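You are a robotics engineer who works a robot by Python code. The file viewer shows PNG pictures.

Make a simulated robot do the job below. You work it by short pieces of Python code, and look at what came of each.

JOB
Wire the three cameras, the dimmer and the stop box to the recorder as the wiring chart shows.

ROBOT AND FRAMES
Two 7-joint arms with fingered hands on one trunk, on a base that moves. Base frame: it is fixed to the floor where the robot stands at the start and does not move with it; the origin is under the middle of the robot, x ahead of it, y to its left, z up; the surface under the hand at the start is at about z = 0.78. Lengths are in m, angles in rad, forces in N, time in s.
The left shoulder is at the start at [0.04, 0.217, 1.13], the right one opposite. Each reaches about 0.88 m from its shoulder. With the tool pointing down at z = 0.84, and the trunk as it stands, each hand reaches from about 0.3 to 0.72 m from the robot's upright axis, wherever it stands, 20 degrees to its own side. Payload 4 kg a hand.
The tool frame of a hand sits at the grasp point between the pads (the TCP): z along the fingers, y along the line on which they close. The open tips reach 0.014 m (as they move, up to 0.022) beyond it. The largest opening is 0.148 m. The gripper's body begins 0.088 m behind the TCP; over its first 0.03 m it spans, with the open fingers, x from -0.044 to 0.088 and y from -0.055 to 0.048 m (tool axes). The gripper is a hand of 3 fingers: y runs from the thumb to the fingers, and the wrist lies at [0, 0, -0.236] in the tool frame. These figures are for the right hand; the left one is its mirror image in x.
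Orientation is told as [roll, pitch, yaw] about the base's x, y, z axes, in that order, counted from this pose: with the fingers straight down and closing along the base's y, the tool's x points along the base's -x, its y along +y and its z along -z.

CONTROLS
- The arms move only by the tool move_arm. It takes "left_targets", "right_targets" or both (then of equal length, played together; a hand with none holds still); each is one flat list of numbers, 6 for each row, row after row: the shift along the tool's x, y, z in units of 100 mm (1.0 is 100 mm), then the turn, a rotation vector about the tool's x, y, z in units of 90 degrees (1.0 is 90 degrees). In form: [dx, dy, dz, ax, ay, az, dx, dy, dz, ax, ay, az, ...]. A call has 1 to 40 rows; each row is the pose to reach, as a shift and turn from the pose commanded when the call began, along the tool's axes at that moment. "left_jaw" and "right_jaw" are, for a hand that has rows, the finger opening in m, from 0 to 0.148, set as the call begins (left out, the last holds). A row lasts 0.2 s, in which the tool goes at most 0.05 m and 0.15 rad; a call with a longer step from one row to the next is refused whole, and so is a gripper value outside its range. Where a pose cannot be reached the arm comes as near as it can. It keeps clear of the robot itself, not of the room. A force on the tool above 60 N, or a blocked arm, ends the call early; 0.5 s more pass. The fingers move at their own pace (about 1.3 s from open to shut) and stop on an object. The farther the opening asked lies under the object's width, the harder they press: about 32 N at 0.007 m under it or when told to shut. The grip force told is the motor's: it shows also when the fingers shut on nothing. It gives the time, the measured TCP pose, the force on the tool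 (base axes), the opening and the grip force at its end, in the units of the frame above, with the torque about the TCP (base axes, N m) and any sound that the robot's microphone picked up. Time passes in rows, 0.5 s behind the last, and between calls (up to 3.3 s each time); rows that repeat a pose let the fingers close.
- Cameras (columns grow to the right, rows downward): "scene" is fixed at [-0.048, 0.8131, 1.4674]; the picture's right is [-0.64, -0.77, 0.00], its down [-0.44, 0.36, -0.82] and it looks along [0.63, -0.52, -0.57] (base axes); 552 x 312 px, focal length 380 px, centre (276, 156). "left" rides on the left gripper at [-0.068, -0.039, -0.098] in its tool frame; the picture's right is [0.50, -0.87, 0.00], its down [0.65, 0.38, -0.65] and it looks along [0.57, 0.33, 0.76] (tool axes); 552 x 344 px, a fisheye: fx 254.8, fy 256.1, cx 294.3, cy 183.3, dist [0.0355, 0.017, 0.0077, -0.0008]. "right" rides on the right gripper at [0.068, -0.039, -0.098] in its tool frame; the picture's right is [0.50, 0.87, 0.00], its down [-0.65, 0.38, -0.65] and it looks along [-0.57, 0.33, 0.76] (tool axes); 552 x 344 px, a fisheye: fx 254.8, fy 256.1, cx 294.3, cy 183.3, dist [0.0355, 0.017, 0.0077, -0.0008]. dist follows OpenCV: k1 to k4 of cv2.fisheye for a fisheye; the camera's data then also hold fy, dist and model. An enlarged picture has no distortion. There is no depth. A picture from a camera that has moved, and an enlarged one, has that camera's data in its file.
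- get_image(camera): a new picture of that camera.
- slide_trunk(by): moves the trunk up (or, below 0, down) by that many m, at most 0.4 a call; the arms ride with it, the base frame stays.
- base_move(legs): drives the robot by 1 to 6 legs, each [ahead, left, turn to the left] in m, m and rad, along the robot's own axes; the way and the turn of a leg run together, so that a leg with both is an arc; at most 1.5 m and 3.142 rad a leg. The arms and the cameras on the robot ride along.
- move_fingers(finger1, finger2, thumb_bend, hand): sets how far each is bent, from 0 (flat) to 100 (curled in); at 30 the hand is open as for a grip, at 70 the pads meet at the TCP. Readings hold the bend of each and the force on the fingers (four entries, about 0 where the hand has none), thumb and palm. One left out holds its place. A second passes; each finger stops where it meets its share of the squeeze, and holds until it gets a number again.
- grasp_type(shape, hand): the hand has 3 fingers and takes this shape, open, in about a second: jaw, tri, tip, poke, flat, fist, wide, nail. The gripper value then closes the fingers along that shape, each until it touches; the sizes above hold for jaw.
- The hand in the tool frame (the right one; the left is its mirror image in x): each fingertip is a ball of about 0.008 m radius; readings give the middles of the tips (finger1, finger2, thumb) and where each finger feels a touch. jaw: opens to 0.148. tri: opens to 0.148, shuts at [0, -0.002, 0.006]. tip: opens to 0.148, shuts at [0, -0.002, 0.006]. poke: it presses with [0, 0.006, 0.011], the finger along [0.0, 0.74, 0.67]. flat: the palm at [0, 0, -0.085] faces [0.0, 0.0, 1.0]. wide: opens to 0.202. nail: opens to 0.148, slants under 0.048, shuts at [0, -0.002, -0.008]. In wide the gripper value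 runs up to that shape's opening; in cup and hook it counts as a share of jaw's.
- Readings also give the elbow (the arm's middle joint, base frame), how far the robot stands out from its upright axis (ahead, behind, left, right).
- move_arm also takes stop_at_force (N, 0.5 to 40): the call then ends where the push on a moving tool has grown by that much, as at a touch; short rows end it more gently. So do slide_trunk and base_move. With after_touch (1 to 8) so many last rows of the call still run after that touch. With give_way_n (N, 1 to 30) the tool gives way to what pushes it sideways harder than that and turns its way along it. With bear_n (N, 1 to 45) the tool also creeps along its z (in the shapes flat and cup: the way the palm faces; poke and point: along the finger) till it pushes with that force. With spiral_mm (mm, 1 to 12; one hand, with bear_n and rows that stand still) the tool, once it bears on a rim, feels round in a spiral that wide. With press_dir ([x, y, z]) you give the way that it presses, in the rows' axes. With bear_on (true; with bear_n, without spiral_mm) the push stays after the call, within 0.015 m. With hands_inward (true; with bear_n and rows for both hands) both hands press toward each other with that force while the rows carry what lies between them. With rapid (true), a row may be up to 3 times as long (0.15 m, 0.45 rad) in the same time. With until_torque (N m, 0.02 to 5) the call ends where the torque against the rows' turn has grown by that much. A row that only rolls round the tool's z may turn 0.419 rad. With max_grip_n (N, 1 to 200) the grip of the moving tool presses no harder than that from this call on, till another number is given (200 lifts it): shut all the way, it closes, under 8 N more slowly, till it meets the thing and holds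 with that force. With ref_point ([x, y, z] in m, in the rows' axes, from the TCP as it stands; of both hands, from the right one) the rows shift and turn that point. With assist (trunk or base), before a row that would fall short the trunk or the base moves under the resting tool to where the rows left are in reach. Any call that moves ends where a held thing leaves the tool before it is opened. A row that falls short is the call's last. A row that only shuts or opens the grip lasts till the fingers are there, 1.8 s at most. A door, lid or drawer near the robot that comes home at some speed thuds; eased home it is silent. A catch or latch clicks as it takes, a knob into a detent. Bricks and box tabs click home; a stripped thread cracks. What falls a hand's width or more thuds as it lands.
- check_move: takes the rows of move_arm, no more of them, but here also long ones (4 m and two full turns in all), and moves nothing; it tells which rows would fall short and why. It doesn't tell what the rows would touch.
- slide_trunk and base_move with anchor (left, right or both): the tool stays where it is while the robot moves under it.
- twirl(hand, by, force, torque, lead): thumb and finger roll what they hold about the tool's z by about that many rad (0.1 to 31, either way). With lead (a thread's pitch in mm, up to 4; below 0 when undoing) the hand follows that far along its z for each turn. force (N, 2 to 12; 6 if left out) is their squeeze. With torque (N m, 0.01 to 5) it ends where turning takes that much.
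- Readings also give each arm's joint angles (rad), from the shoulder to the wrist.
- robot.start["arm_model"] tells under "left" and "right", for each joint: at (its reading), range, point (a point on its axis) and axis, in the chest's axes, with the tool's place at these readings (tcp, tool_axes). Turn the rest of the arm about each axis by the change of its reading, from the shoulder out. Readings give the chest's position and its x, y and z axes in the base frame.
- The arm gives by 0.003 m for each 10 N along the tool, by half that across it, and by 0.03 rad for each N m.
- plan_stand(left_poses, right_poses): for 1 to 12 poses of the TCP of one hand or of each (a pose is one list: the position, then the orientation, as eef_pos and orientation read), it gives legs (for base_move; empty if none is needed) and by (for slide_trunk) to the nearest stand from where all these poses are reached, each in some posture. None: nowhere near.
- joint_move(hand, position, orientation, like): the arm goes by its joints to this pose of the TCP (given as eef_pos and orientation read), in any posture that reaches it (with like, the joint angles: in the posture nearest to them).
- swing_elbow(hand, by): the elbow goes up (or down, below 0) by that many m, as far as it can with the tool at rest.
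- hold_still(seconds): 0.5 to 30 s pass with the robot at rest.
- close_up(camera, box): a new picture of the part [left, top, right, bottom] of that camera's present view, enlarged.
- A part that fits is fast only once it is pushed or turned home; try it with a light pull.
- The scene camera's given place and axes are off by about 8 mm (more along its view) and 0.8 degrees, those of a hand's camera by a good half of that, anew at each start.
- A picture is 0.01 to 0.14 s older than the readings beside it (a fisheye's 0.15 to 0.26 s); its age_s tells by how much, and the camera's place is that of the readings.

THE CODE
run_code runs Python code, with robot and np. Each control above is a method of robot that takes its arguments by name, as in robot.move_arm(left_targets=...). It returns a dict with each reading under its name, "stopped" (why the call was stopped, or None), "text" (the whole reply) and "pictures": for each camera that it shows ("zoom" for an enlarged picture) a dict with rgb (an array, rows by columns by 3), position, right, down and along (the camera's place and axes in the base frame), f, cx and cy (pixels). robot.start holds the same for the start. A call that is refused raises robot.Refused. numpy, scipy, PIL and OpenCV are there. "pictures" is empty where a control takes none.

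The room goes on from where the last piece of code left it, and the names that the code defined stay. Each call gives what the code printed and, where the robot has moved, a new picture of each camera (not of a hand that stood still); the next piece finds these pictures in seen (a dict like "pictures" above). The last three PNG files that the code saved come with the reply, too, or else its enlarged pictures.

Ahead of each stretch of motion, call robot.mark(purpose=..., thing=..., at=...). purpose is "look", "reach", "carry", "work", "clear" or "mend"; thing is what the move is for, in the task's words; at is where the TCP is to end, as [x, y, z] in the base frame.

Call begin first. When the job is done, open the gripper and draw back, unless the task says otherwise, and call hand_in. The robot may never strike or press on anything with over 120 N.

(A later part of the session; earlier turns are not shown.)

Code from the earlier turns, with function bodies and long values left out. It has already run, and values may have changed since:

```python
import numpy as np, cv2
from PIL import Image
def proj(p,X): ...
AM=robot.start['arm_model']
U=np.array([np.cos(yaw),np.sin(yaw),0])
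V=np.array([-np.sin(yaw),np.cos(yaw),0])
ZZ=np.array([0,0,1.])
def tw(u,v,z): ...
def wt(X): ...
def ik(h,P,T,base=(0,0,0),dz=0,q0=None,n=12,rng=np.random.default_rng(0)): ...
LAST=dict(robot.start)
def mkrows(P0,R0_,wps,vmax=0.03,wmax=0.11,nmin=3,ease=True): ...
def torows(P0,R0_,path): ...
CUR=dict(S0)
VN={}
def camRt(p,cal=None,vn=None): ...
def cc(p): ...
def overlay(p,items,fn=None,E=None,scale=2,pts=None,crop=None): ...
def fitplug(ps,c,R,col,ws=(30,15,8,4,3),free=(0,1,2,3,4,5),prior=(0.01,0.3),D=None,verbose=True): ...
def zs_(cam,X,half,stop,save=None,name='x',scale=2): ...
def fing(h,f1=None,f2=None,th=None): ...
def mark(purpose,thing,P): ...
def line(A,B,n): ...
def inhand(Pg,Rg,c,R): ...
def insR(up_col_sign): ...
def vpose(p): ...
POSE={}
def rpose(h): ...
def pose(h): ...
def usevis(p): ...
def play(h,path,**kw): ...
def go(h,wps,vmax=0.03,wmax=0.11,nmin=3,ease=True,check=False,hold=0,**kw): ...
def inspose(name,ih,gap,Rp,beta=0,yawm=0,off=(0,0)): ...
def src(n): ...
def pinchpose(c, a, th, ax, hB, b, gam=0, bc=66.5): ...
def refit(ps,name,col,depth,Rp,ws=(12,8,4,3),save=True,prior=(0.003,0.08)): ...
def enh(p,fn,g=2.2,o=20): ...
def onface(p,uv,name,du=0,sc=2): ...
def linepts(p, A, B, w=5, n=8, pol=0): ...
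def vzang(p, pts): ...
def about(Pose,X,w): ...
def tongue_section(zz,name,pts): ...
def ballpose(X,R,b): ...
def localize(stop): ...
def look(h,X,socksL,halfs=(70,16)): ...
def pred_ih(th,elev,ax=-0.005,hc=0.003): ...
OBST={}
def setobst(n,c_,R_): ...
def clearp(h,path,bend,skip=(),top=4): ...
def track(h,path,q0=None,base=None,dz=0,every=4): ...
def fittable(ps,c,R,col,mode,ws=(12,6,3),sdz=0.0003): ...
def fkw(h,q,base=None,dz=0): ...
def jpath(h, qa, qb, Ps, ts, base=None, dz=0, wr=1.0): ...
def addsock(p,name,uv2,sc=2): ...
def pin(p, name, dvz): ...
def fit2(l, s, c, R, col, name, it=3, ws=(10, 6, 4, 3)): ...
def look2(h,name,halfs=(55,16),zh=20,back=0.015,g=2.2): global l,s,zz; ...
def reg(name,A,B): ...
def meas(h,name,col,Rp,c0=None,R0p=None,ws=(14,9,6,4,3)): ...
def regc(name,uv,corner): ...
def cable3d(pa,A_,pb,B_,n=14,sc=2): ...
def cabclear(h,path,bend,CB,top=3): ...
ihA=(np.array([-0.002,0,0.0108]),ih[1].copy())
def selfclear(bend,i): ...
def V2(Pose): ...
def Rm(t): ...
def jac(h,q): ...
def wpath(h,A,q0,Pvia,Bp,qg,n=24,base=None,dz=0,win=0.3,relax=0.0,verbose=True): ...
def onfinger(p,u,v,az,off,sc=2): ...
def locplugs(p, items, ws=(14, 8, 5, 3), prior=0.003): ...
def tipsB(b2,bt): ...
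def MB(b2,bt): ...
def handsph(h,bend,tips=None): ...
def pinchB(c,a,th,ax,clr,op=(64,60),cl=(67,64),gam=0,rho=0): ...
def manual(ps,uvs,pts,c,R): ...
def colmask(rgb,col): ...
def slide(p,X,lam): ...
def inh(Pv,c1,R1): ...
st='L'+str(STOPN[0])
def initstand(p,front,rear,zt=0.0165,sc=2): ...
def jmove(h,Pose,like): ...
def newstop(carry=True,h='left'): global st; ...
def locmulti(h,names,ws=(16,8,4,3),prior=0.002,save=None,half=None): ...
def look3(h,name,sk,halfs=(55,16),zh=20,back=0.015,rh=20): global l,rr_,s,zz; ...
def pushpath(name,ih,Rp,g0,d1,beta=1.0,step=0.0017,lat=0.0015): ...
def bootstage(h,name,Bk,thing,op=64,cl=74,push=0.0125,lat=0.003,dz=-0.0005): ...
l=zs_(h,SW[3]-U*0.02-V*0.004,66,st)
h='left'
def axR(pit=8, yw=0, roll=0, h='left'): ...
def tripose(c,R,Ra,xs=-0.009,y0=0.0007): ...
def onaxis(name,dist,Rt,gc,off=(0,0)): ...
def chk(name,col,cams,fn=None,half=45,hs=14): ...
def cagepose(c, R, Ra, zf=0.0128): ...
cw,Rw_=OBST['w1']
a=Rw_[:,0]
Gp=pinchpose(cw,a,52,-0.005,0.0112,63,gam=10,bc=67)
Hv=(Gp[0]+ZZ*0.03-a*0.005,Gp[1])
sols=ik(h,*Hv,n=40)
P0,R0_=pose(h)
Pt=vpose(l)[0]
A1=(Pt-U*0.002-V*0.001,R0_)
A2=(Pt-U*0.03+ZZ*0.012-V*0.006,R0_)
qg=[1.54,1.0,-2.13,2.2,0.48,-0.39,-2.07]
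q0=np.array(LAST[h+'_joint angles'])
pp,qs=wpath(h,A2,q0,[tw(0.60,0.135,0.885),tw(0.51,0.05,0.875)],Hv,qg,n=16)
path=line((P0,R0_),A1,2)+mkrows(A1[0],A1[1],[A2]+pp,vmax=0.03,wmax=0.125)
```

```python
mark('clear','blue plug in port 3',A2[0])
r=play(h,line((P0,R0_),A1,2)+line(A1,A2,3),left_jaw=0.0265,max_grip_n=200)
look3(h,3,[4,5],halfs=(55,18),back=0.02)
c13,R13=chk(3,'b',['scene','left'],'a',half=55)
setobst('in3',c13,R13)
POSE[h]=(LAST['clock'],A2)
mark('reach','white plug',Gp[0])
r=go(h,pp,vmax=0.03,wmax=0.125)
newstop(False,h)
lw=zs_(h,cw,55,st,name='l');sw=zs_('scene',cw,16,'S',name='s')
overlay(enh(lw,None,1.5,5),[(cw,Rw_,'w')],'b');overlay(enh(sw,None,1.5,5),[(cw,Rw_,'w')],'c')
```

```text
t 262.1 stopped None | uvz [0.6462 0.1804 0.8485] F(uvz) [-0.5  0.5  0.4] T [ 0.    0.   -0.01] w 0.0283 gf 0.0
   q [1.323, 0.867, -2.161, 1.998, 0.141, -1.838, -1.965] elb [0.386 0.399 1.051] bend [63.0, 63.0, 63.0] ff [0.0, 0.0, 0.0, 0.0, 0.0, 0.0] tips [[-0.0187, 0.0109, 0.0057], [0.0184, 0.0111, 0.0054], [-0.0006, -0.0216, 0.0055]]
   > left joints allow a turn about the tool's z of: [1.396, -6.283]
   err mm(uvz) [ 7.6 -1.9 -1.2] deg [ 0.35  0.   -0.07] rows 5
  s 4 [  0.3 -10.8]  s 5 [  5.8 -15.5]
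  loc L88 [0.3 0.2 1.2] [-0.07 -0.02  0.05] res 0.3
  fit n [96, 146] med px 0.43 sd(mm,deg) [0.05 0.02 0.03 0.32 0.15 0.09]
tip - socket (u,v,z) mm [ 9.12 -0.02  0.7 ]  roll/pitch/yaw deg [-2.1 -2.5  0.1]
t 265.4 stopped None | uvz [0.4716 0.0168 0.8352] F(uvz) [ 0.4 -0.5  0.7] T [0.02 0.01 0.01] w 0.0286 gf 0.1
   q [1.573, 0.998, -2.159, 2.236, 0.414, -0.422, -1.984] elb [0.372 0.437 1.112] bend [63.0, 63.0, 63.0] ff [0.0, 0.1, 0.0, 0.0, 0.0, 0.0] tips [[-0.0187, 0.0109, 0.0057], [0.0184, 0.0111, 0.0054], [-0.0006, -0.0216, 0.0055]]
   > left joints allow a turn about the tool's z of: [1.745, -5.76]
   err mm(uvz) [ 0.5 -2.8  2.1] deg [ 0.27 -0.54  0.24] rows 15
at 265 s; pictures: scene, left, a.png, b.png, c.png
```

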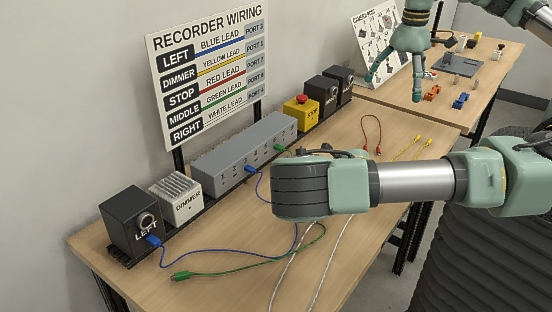

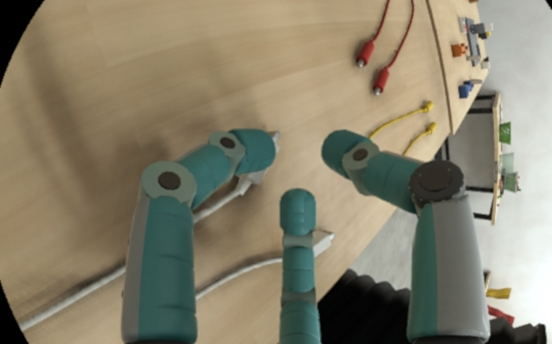

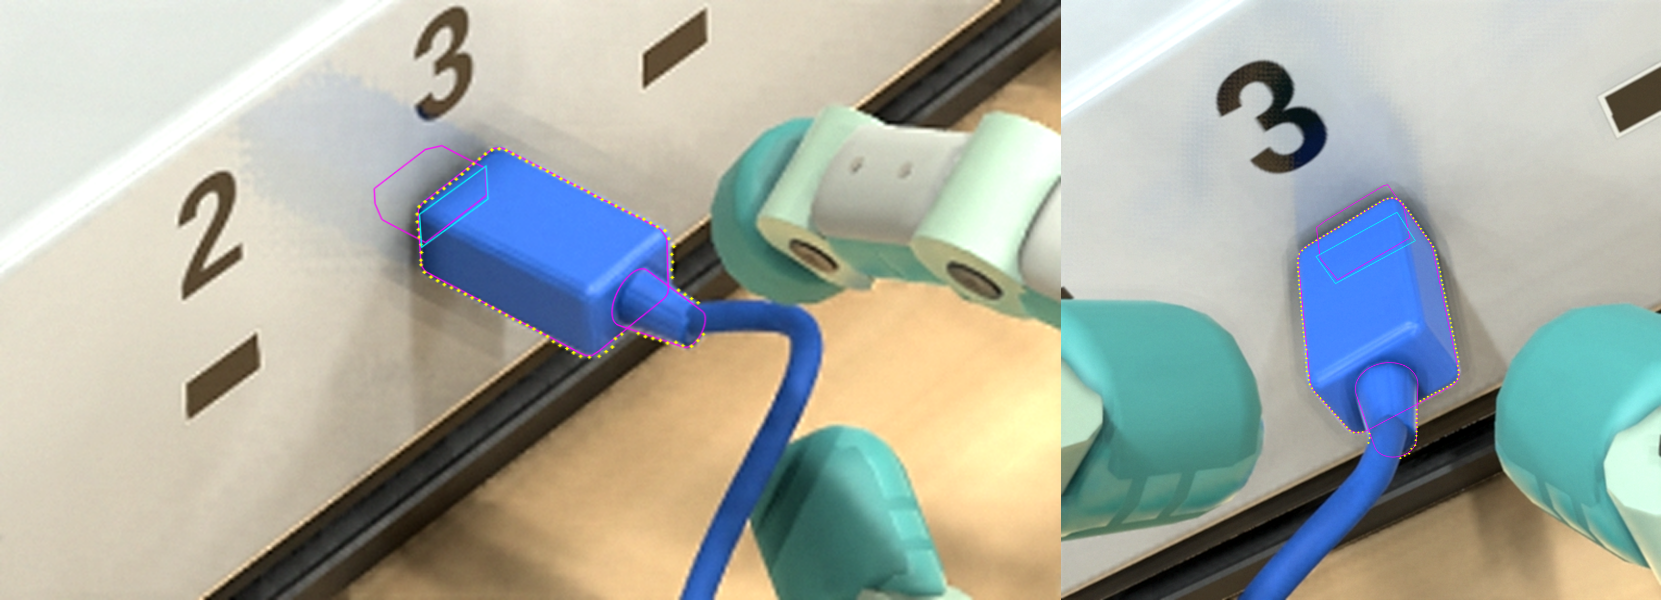

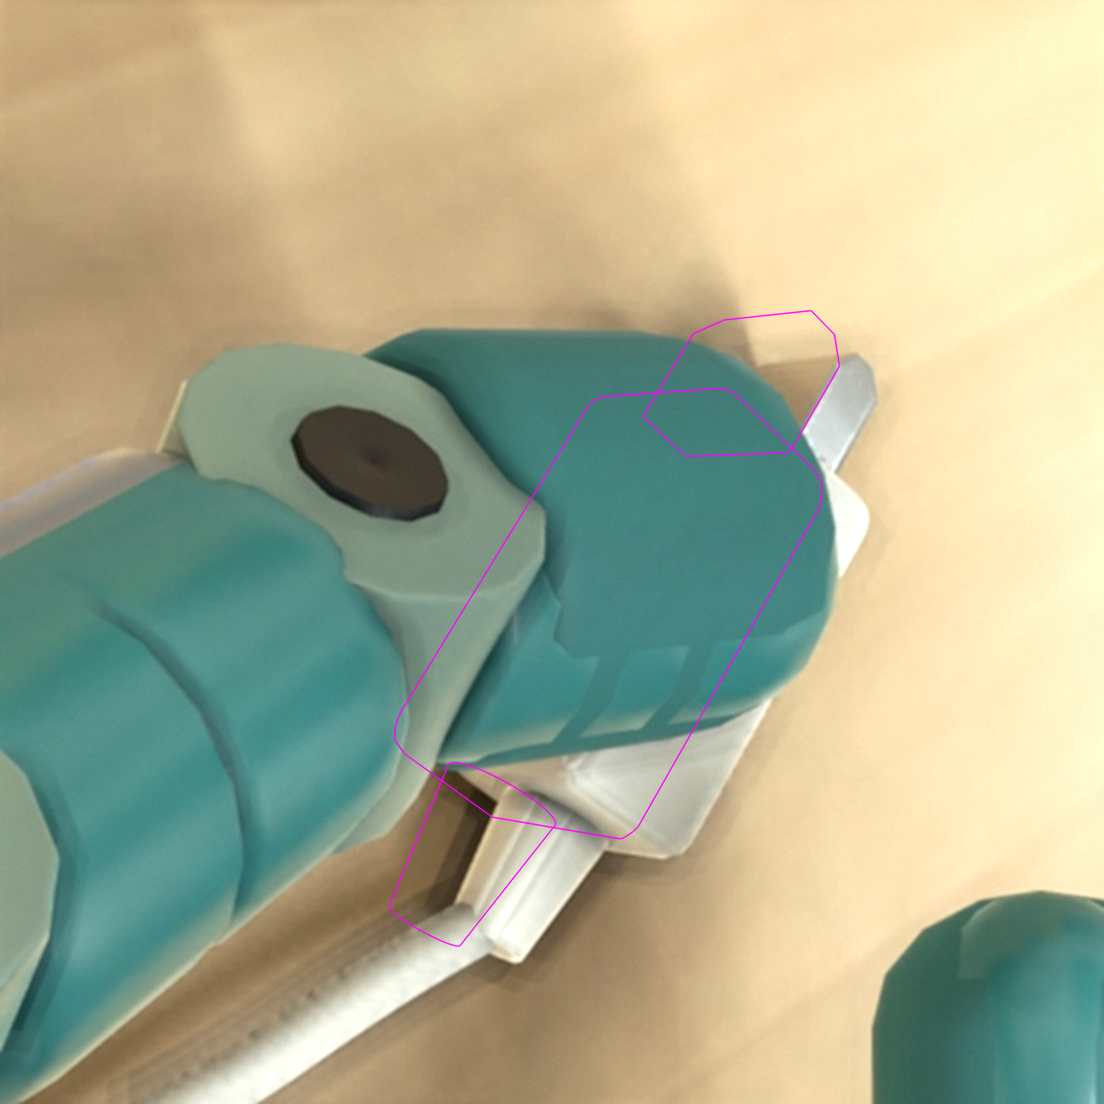

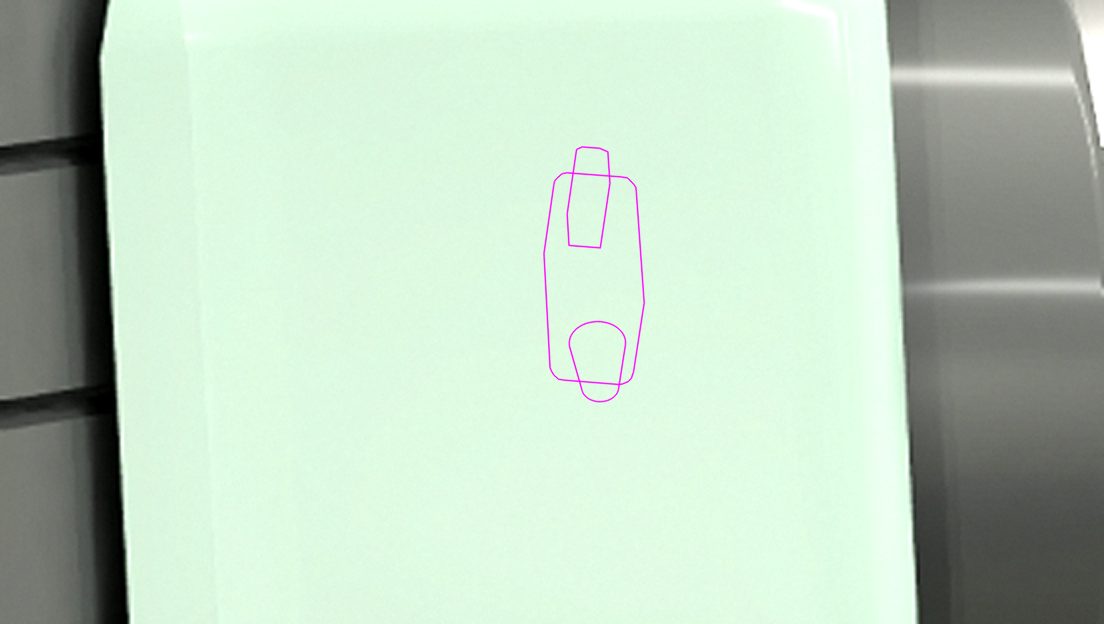

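```python
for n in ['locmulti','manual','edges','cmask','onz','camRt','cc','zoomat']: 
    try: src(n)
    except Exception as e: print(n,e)
rw=zs_('right',cw+ZZ*0.015,32,'R0b',name='rr')
Pv=rpose(h);tips=[Pv[0]+Pv[1]@np.array(t) for t in LAST[h+'_fingertips']]
overlay(enh(rw,None,1.5,5),[(cw,Rw_,'w')],'a',pts=tips)
Image.fromarray(cv2.resize(CUR['right']['rgb'],None,fx=2,fy=2)).save('b.png')
```

```text
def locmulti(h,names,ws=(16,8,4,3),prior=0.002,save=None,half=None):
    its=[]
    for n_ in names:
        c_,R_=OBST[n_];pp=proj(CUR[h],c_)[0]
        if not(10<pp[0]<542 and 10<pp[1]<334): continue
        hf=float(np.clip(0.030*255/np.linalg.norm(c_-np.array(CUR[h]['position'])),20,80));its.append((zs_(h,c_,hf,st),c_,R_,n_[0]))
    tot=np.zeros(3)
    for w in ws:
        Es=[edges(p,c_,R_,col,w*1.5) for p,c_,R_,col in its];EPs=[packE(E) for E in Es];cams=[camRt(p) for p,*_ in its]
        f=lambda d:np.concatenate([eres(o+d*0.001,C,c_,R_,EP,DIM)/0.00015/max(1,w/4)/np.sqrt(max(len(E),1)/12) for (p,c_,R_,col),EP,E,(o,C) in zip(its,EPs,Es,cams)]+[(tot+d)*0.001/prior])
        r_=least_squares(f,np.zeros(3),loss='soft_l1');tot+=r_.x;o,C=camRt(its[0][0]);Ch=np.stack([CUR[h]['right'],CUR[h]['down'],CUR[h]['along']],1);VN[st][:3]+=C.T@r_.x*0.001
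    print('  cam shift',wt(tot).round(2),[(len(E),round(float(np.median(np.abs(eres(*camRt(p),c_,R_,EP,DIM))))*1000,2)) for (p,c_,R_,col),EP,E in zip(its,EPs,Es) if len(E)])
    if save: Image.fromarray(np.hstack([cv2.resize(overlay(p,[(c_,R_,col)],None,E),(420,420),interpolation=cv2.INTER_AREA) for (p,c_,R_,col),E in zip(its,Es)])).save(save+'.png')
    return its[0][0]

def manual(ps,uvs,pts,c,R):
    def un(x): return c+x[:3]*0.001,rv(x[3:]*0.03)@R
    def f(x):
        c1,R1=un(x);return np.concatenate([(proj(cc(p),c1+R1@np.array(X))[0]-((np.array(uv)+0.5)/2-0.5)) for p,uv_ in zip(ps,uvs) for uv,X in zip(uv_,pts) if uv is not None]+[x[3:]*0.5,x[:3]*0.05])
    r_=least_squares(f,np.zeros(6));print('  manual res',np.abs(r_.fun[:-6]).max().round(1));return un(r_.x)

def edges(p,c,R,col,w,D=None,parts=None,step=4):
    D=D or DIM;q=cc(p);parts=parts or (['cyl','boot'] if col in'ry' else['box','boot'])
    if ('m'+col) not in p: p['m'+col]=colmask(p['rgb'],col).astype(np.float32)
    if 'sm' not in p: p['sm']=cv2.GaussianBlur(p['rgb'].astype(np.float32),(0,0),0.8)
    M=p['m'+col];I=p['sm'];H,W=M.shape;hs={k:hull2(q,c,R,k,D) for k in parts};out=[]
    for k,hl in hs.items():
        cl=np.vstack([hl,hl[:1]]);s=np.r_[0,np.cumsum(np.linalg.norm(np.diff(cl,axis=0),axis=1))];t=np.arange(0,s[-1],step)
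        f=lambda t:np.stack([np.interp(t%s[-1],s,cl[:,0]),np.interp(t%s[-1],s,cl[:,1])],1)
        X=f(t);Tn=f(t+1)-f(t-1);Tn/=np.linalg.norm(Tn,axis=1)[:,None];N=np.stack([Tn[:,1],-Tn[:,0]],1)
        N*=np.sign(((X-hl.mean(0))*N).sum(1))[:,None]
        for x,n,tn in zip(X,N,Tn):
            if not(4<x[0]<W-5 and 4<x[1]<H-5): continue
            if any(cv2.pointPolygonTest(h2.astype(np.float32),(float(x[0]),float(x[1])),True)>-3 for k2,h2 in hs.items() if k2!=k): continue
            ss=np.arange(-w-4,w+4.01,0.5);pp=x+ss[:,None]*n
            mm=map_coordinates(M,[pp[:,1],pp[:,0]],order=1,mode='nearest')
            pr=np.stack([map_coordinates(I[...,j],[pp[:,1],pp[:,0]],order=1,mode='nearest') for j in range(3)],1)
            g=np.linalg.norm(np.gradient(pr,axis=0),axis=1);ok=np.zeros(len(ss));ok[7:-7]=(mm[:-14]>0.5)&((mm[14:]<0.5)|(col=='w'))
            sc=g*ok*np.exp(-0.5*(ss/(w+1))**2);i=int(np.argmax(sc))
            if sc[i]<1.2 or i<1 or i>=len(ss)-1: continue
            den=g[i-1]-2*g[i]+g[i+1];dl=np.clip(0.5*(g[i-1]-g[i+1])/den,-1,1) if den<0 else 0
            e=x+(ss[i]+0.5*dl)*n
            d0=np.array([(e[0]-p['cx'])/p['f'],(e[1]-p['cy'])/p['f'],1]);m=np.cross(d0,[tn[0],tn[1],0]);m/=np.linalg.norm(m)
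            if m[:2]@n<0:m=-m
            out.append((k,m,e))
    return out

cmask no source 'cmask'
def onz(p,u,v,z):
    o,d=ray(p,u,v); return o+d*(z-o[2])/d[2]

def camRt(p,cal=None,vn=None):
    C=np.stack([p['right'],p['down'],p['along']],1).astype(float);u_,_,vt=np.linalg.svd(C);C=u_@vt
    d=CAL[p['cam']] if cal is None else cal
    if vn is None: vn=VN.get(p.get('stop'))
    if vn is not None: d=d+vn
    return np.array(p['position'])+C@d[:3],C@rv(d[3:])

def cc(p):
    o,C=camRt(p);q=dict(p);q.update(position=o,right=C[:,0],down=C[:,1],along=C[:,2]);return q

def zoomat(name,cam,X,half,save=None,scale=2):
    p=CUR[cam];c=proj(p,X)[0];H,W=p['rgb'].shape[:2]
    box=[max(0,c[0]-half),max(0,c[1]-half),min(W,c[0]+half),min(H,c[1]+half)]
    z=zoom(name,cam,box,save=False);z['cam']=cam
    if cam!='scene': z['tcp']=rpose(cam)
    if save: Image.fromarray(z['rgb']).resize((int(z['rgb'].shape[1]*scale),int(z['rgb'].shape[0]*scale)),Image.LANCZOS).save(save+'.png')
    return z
at 265 s; pictures: a.png, b.png
```

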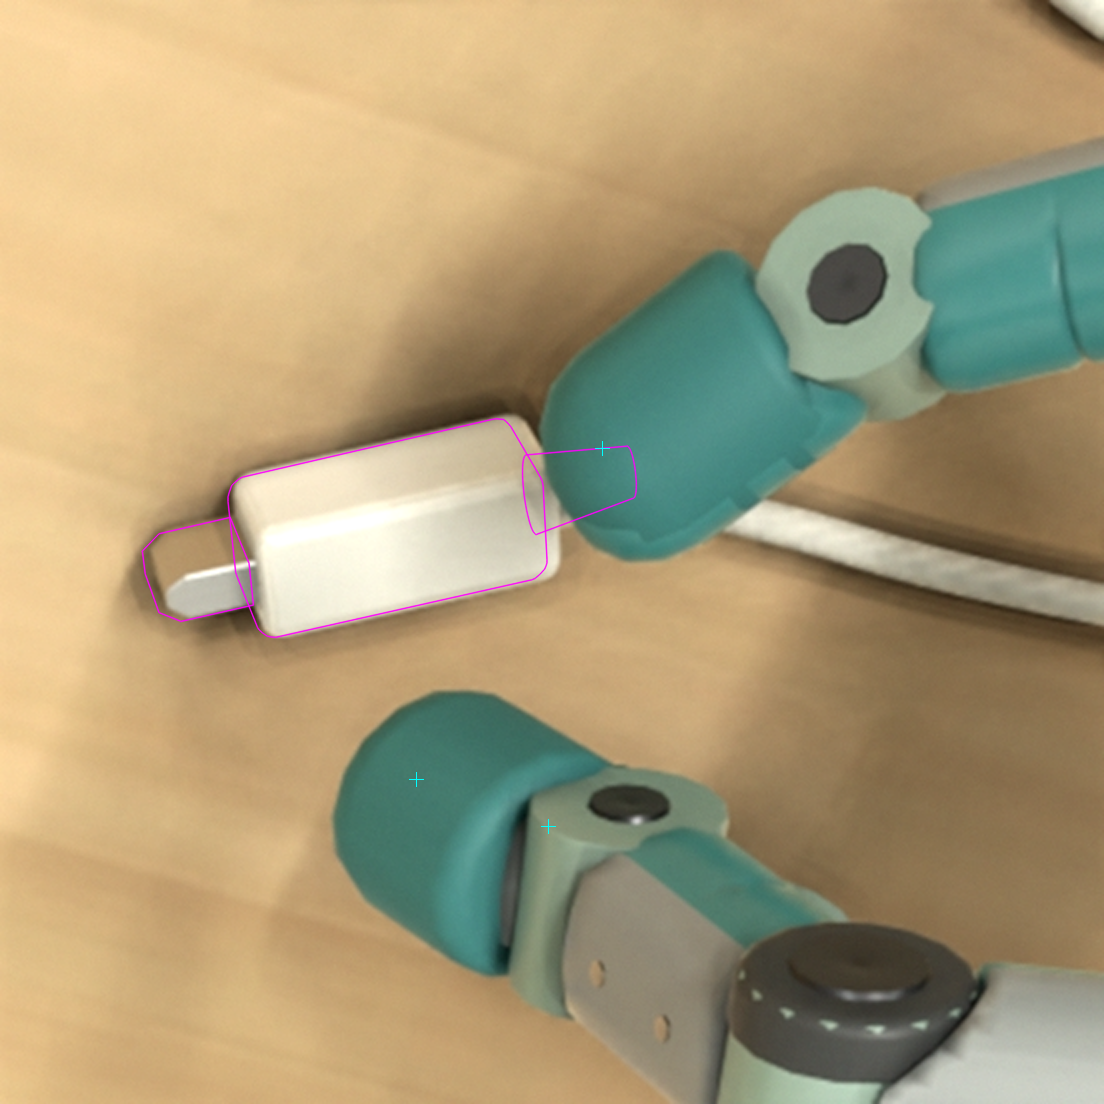

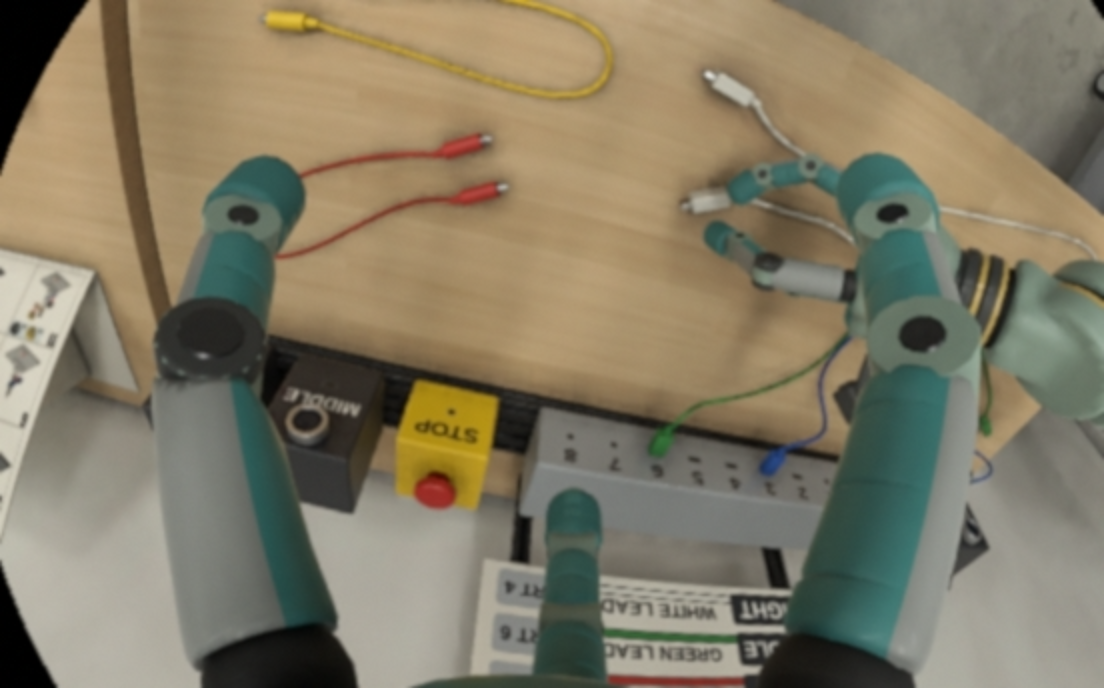

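```python
cw2,Rw2,Es=fittable([rw],cw,Rw_,'w','stand')
ims=[]
for n_,mode in(('w2','stand'),('r1','round'),('r2','round')):
    c_,R_=OBST[n_];ps=[zs_('right',c_,24,'R0b')]
    if n_[0]=='r': ps.append(zs_('scene',c_,12,'S'))
    c_,R_,Es=fittable(ps,c_,R_,n_[0],mode,ws=(30,14,6,3));OBST[n_+'x']=(c_,R_)
    ims+= [cv2.resize(overlay(p,[(c_,R_,n_[0])],None,E),(400,400)) for p,E in zip(ps,Es)]
Image.fromarray(np.hstack(ims)).save('a.png')
```

```text
table fit uvz [0.4764 0.011  0.7871] yaw -58.9 dz 0.0 n [101] med 0.25
  table fit uvz [ 0.3896 -0.0076  0.7871] yaw -99.3 dz 0.0 n [148] med 0.63
  table fit uvz [ 0.5242 -0.1636  0.7849] yaw 119.9 dz -0.3 n [123, 80] med 0.44
  table fit uvz [ 0.4894 -0.1833  0.7846] yaw 120.2 dz -0.5 n [131, 126] med 1.15
at 265 s; pictures: a.png
```

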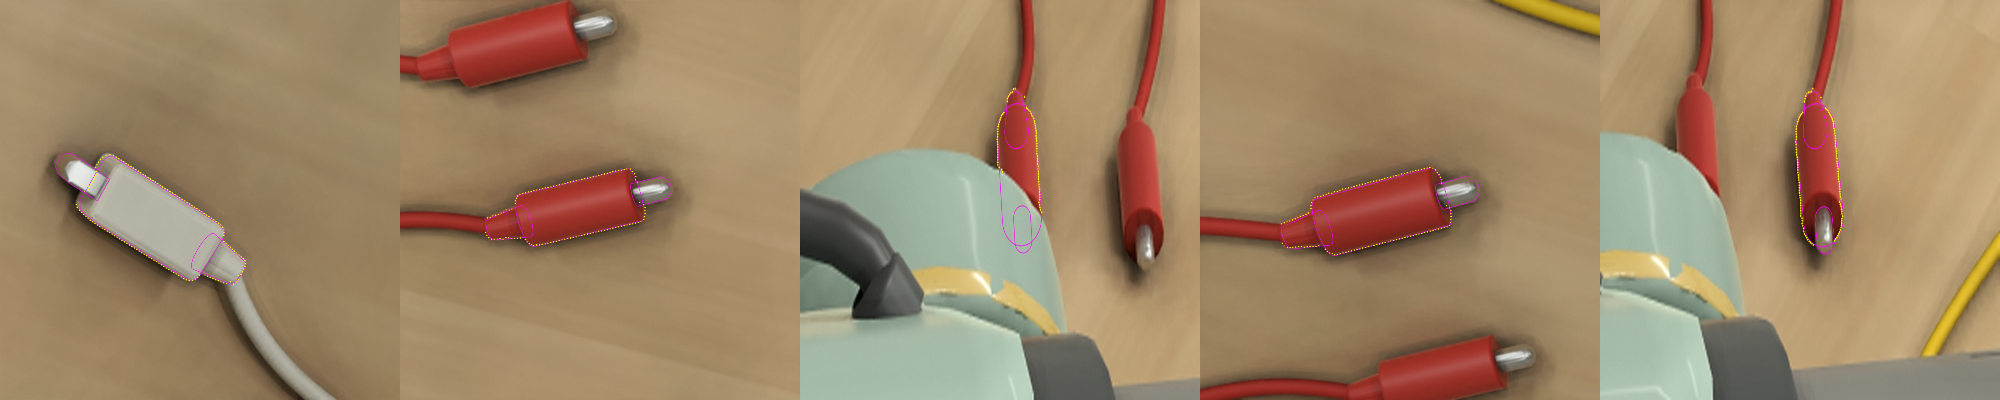

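```python
for n_ in('w2','r1','r2'): OBST[n_]=OBST.pop(n_+'x')
setobst('w1',cw2,Rw2);cw,Rw_=OBST['w1'];a=Rw_[:,0]
# rough shift from the visible corner
VN[st]=np.zeros(6)
q_=cc(lw);o,C=camRt(lw);d_=np.linalg.norm(cw-o)
lw2=lw
cur=proj(q_,cw-a*0.0246)[0];want=np.array([497,935])/2
print(cur,want)
Ch=np.stack([CUR[h]['right'],CUR[h]['down'],CUR[h]['along']],1)
VN[st][:2]=-(want-cur)/lw['f']*d_*0.8
p_=locmulti(h,['w1','w2','r1','r2'],save='a')
overlay(enh(lw,None,1.5,5),[(cw,Rw_,'w')],'b')
print(wt(vpose(lw)[0]),wt(rpose(h)[0]),wt(Hv[0]))
```

```text
[209.168  472.3621] [248.5 467.5]
  cam shift [1.3  2.21 3.91] [(103, 0.27), (62, 0.55), (97, 0.57), (105, 0.09)]
[0.4718 0.0227 0.8348] [0.4716 0.0168 0.8352] [0.4718 0.0189 0.8317]
at 265 s; pictures: a.png, b.png
```

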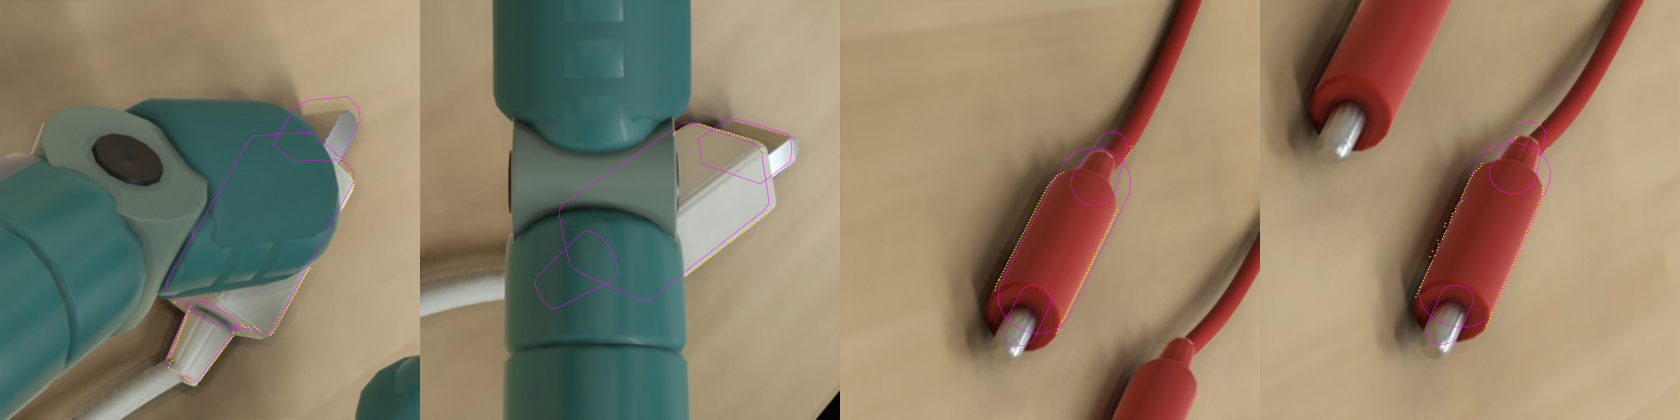

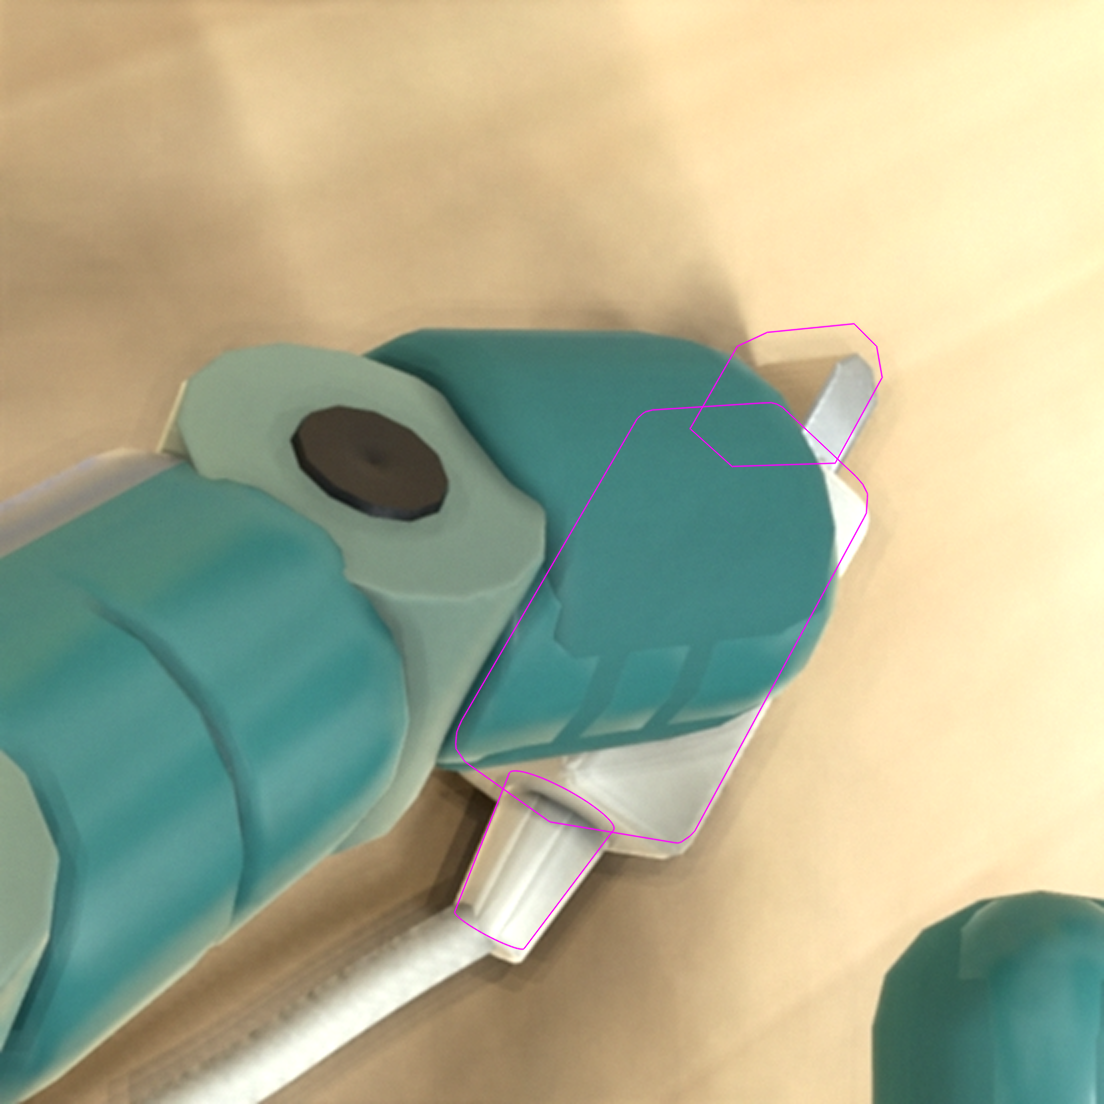

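```python
usevis(lw)
POSE[h]=(LAST['clock'],(pose(h)[0]+a*0.0008+ZZ*0.0005,pose(h)[1]))
Gp=pinchpose(cw,a,52,-0.005,0.0112,63,gam=10,bc=67)
mark('reach','white plug',Gp[0])
Pk=pose(h);fing(h,None,None,100);POSE[h]=(LAST['clock'],Pk)
A=(Gp[0]+ZZ*0.016,Gp[1])
r=go(h,[A,Gp],vmax=0.009)
newstop(True,h)
lw=zs_(h,cw,70,st,name='l');rw=zs_('right',cw+ZZ*0.005,28,'R0b',name='rr')
E=locplugs(lw,[(cw,Rw_,'w')],ws=(20,10,5,3))
overlay(enh(lw,None,1.5,5),[(cw,Rw_,'w')],'a',E)
Pv=vpose(lw);tips=[Pv[0]+Pv[1]@np.array(t) for t in LAST[h+'_fingertips']]
overlay(enh(rw,None,1.5,5),[(cw,Rw_,'w')],'b',pts=tips)
print(wt(Pv[0]),wt(Gp[0]));inh(Pv,cw,Rw_);
```

```text
visual-read tcp mm [ 0.2  5.9 -0.4] [-0.08 -0.   -0.18]
t 266.8 stopped None | uvz [0.4716 0.0167 0.8351] F(uvz) [-0.2 -0.3 -0.1] T [-0.01 -0.02  0.01] w 0.0381 gf 0.1
   q [1.573, 0.998, -2.159, 2.234, 0.415, -0.422, -1.984] elb [0.372 0.437 1.112] bend [63.0, 63.0, 100.0] ff [0.0, 0.0, 0.1, 0.1, 0.1, 0.0] tips [[-0.0187, 0.0109, 0.0057], [0.0184, 0.0111, 0.0054], [0.0004, 0.0281, -0.0405]]
t 268.6 stopped None | uvz [0.473  0.0122 0.7995] F(uvz) [-0.2 -0.7  0.6] T [-0.02  0.01 -0.01] w 0.0359 gf 0.5
   q [1.429, 0.97, -2.086, 2.162, 0.323, -0.41, -1.957] elb [0.376 0.431 1.085] bend [63.0, 63.0, 100.0] ff [0.1, 0.2, 0.0, 0.0, 0.1, 0.1] tips [[-0.0187, 0.0109, 0.0057], [0.0184, 0.0111, 0.0054], [-0.001, 0.0293, -0.0372]]
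   > left joints allow a turn about the tool's z of: [1.92, -5.934]
   err mm(uvz) [-0.1  1.8 -2.1] deg [ 0.23  0.18 -0.25] rows 5
  cam shift [-4.65 -1.99 -3.61] med 0.95 [133]
[0.4721 0.0146 0.7981] [0.4737 0.0157 0.8017]
  in hand mm [-2.7  5.6 10.6] axis [-0.177 -0.603  0.778] thick [ 0.984 -0.105  0.143]
  touch [None, array([-11.4,  -9.9,  23.1]), None] tips [array([ -4.2,  -1.2, -17. ]), array([-11.1,  -1. ,  19.5]), array([-51.8,  10.5,  -7.6])]
at 269 s; pictures: scene, left, a.png, b.png
```

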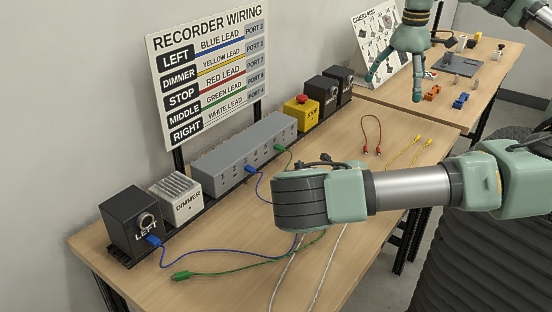

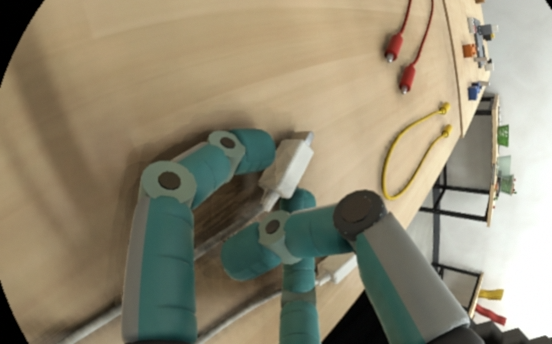

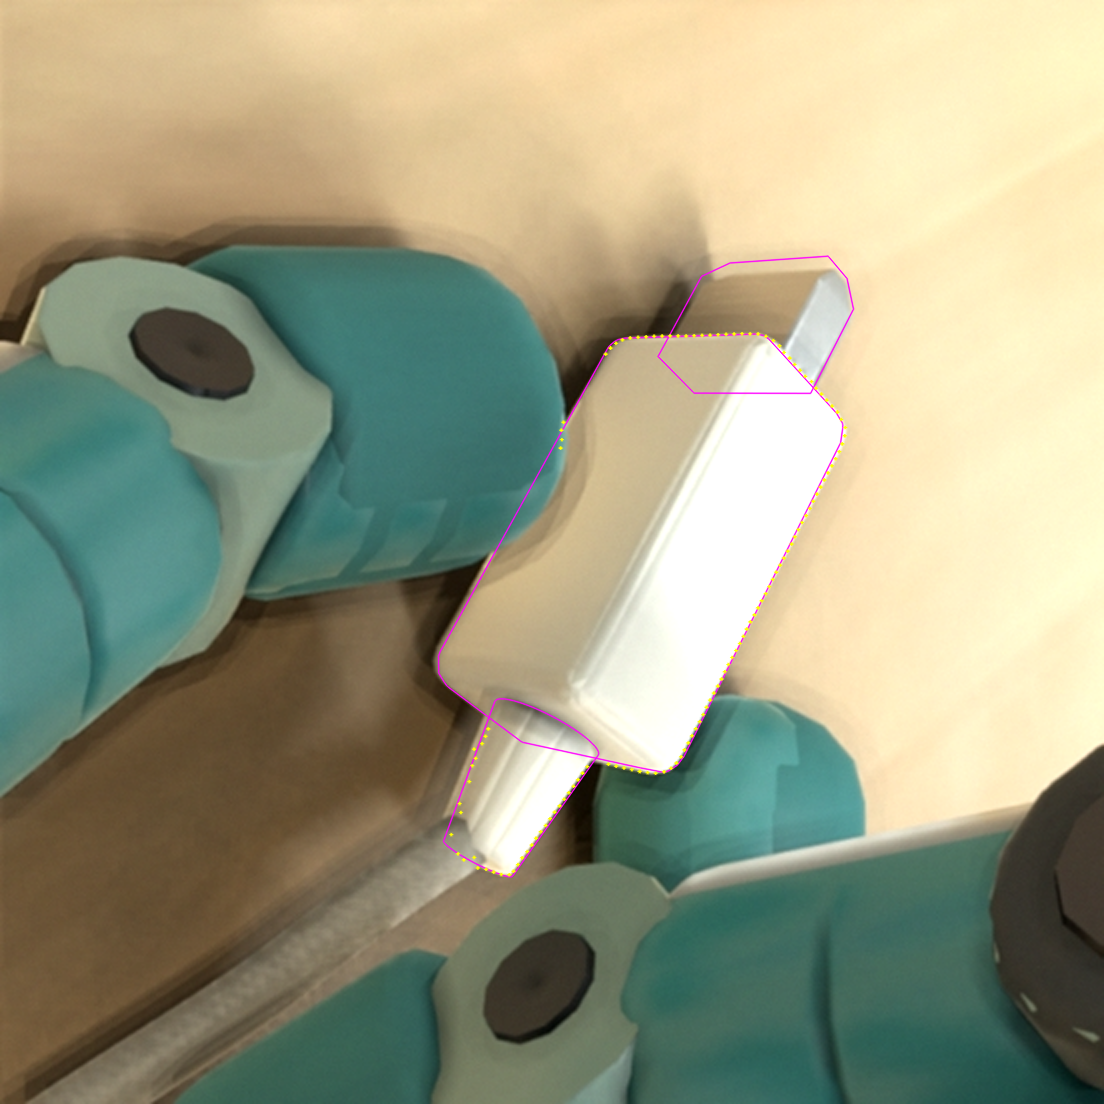

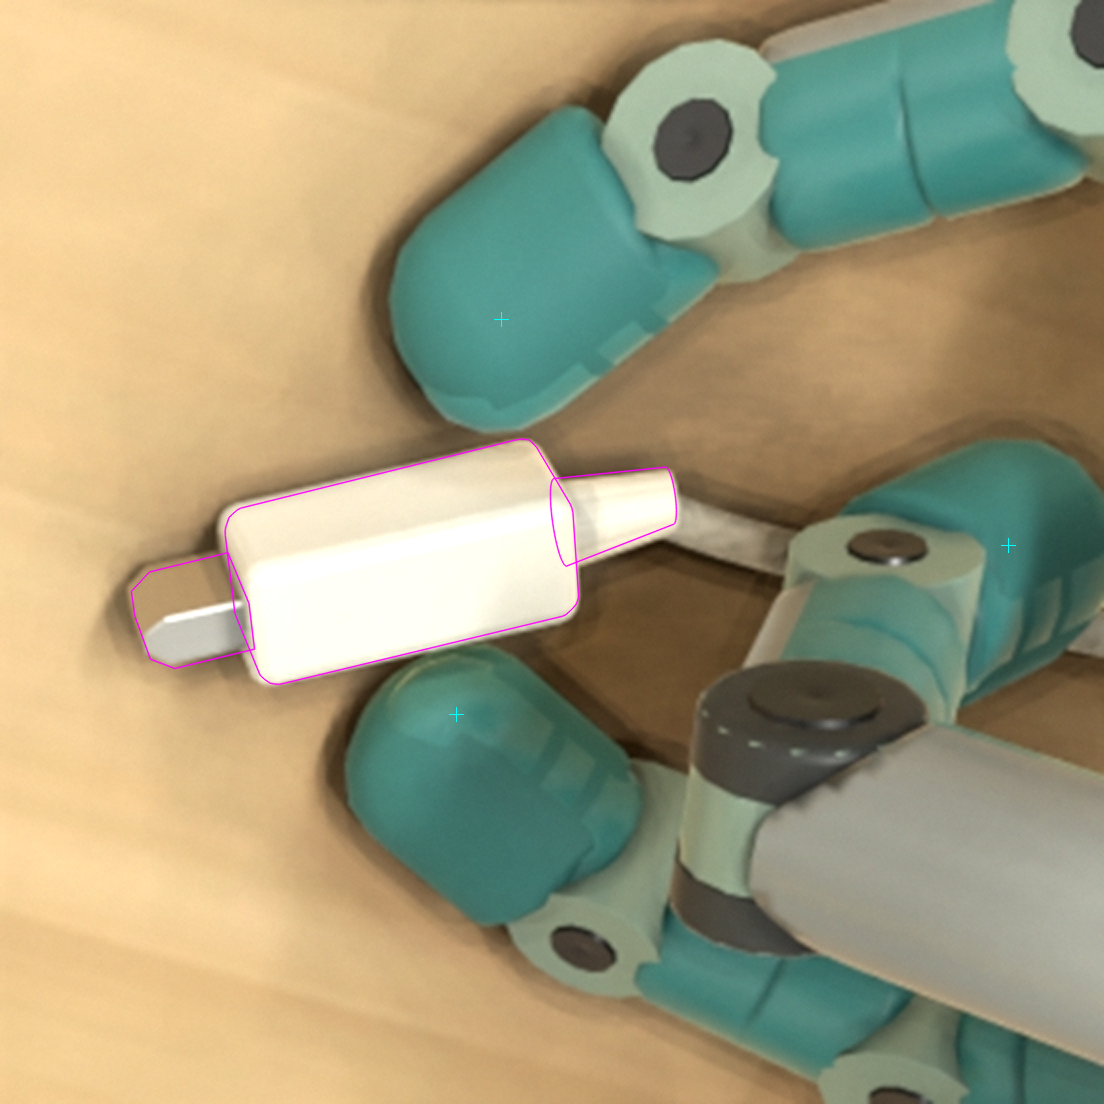

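```python
usevis(lw);Pk=pose(h)
fing(h,69.5,69.5);print(LAST[h+'_touch'])
POSE[h]=(LAST['clock'],Pk)
newstop(True,h)
lw=zs_(h,cw,70,st,name='l');rw=zs_('right',cw+ZZ*0.005,28,'R0b',name='rr')
c1,R1,Es=fitplug([lw,rw],cw+a*0.002+ZZ*0.001,Rw_,'w',ws=(24,14,9,6,4,3),prior=(0.004,0.2))
overlay(enh(lw,None,1.3,5),[(c1,R1,'w')],'a',Es[0]);overlay(enh(rw,None,1.3,5),[(c1,R1,'w')],'b',Es[1])
ih=inh(vpose(lw),c1,R1);print(wt(c1),wt(R1[:,0]))
```

```text
visual-read tcp mm [-0.8  2.4 -1.4] [-0.05  0.13 -0.01]
t 269.9 stopped None | uvz [0.4731 0.0122 0.7994] F(uvz) [ 0.1 -0.   0.3] T [-0.02 -0.01 -0.01] w 0.037 gf 10.6
   q [1.429, 0.97, -2.086, 2.162, 0.323, -0.41, -1.957] elb [0.376 0.431 1.085] bend [67.0, 66.0, 100.0] ff [10.5, 10.3, 0.0, 0.0, 0.0, 0.0] tips [[-0.0101, 0.0071, 0.0088], [0.0132, 0.0061, 0.0077], [-0.001, 0.0293, -0.0372]]
[[-0.0044, 0.0062, 0.0078], [0.0073, 0.0065, 0.0077], None]
  fit n [114, 122] med px 0.47 sd(mm,deg) [0.04 0.03 0.02 0.51 0.14 0.18]
  in hand mm [-1.1  1.4 12.8] axis [-0.102 -0.581  0.807] thick [ 0.994 -0.1    0.053]
  touch [array([-6.5, -0.8, -4.1]), array([-8. , -1.5,  7.5]), None] tips [array([-5.7, -1.8, -9.8]), array([-8.3, -1.5, 13.4]), array([-56.6,   6.8,  -5.4])]
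[0.4765 0.0063 0.789 ] [ 0.4492 -0.8928 -0.0352]
at 270 s; pictures: scene, a.png, b.png
```

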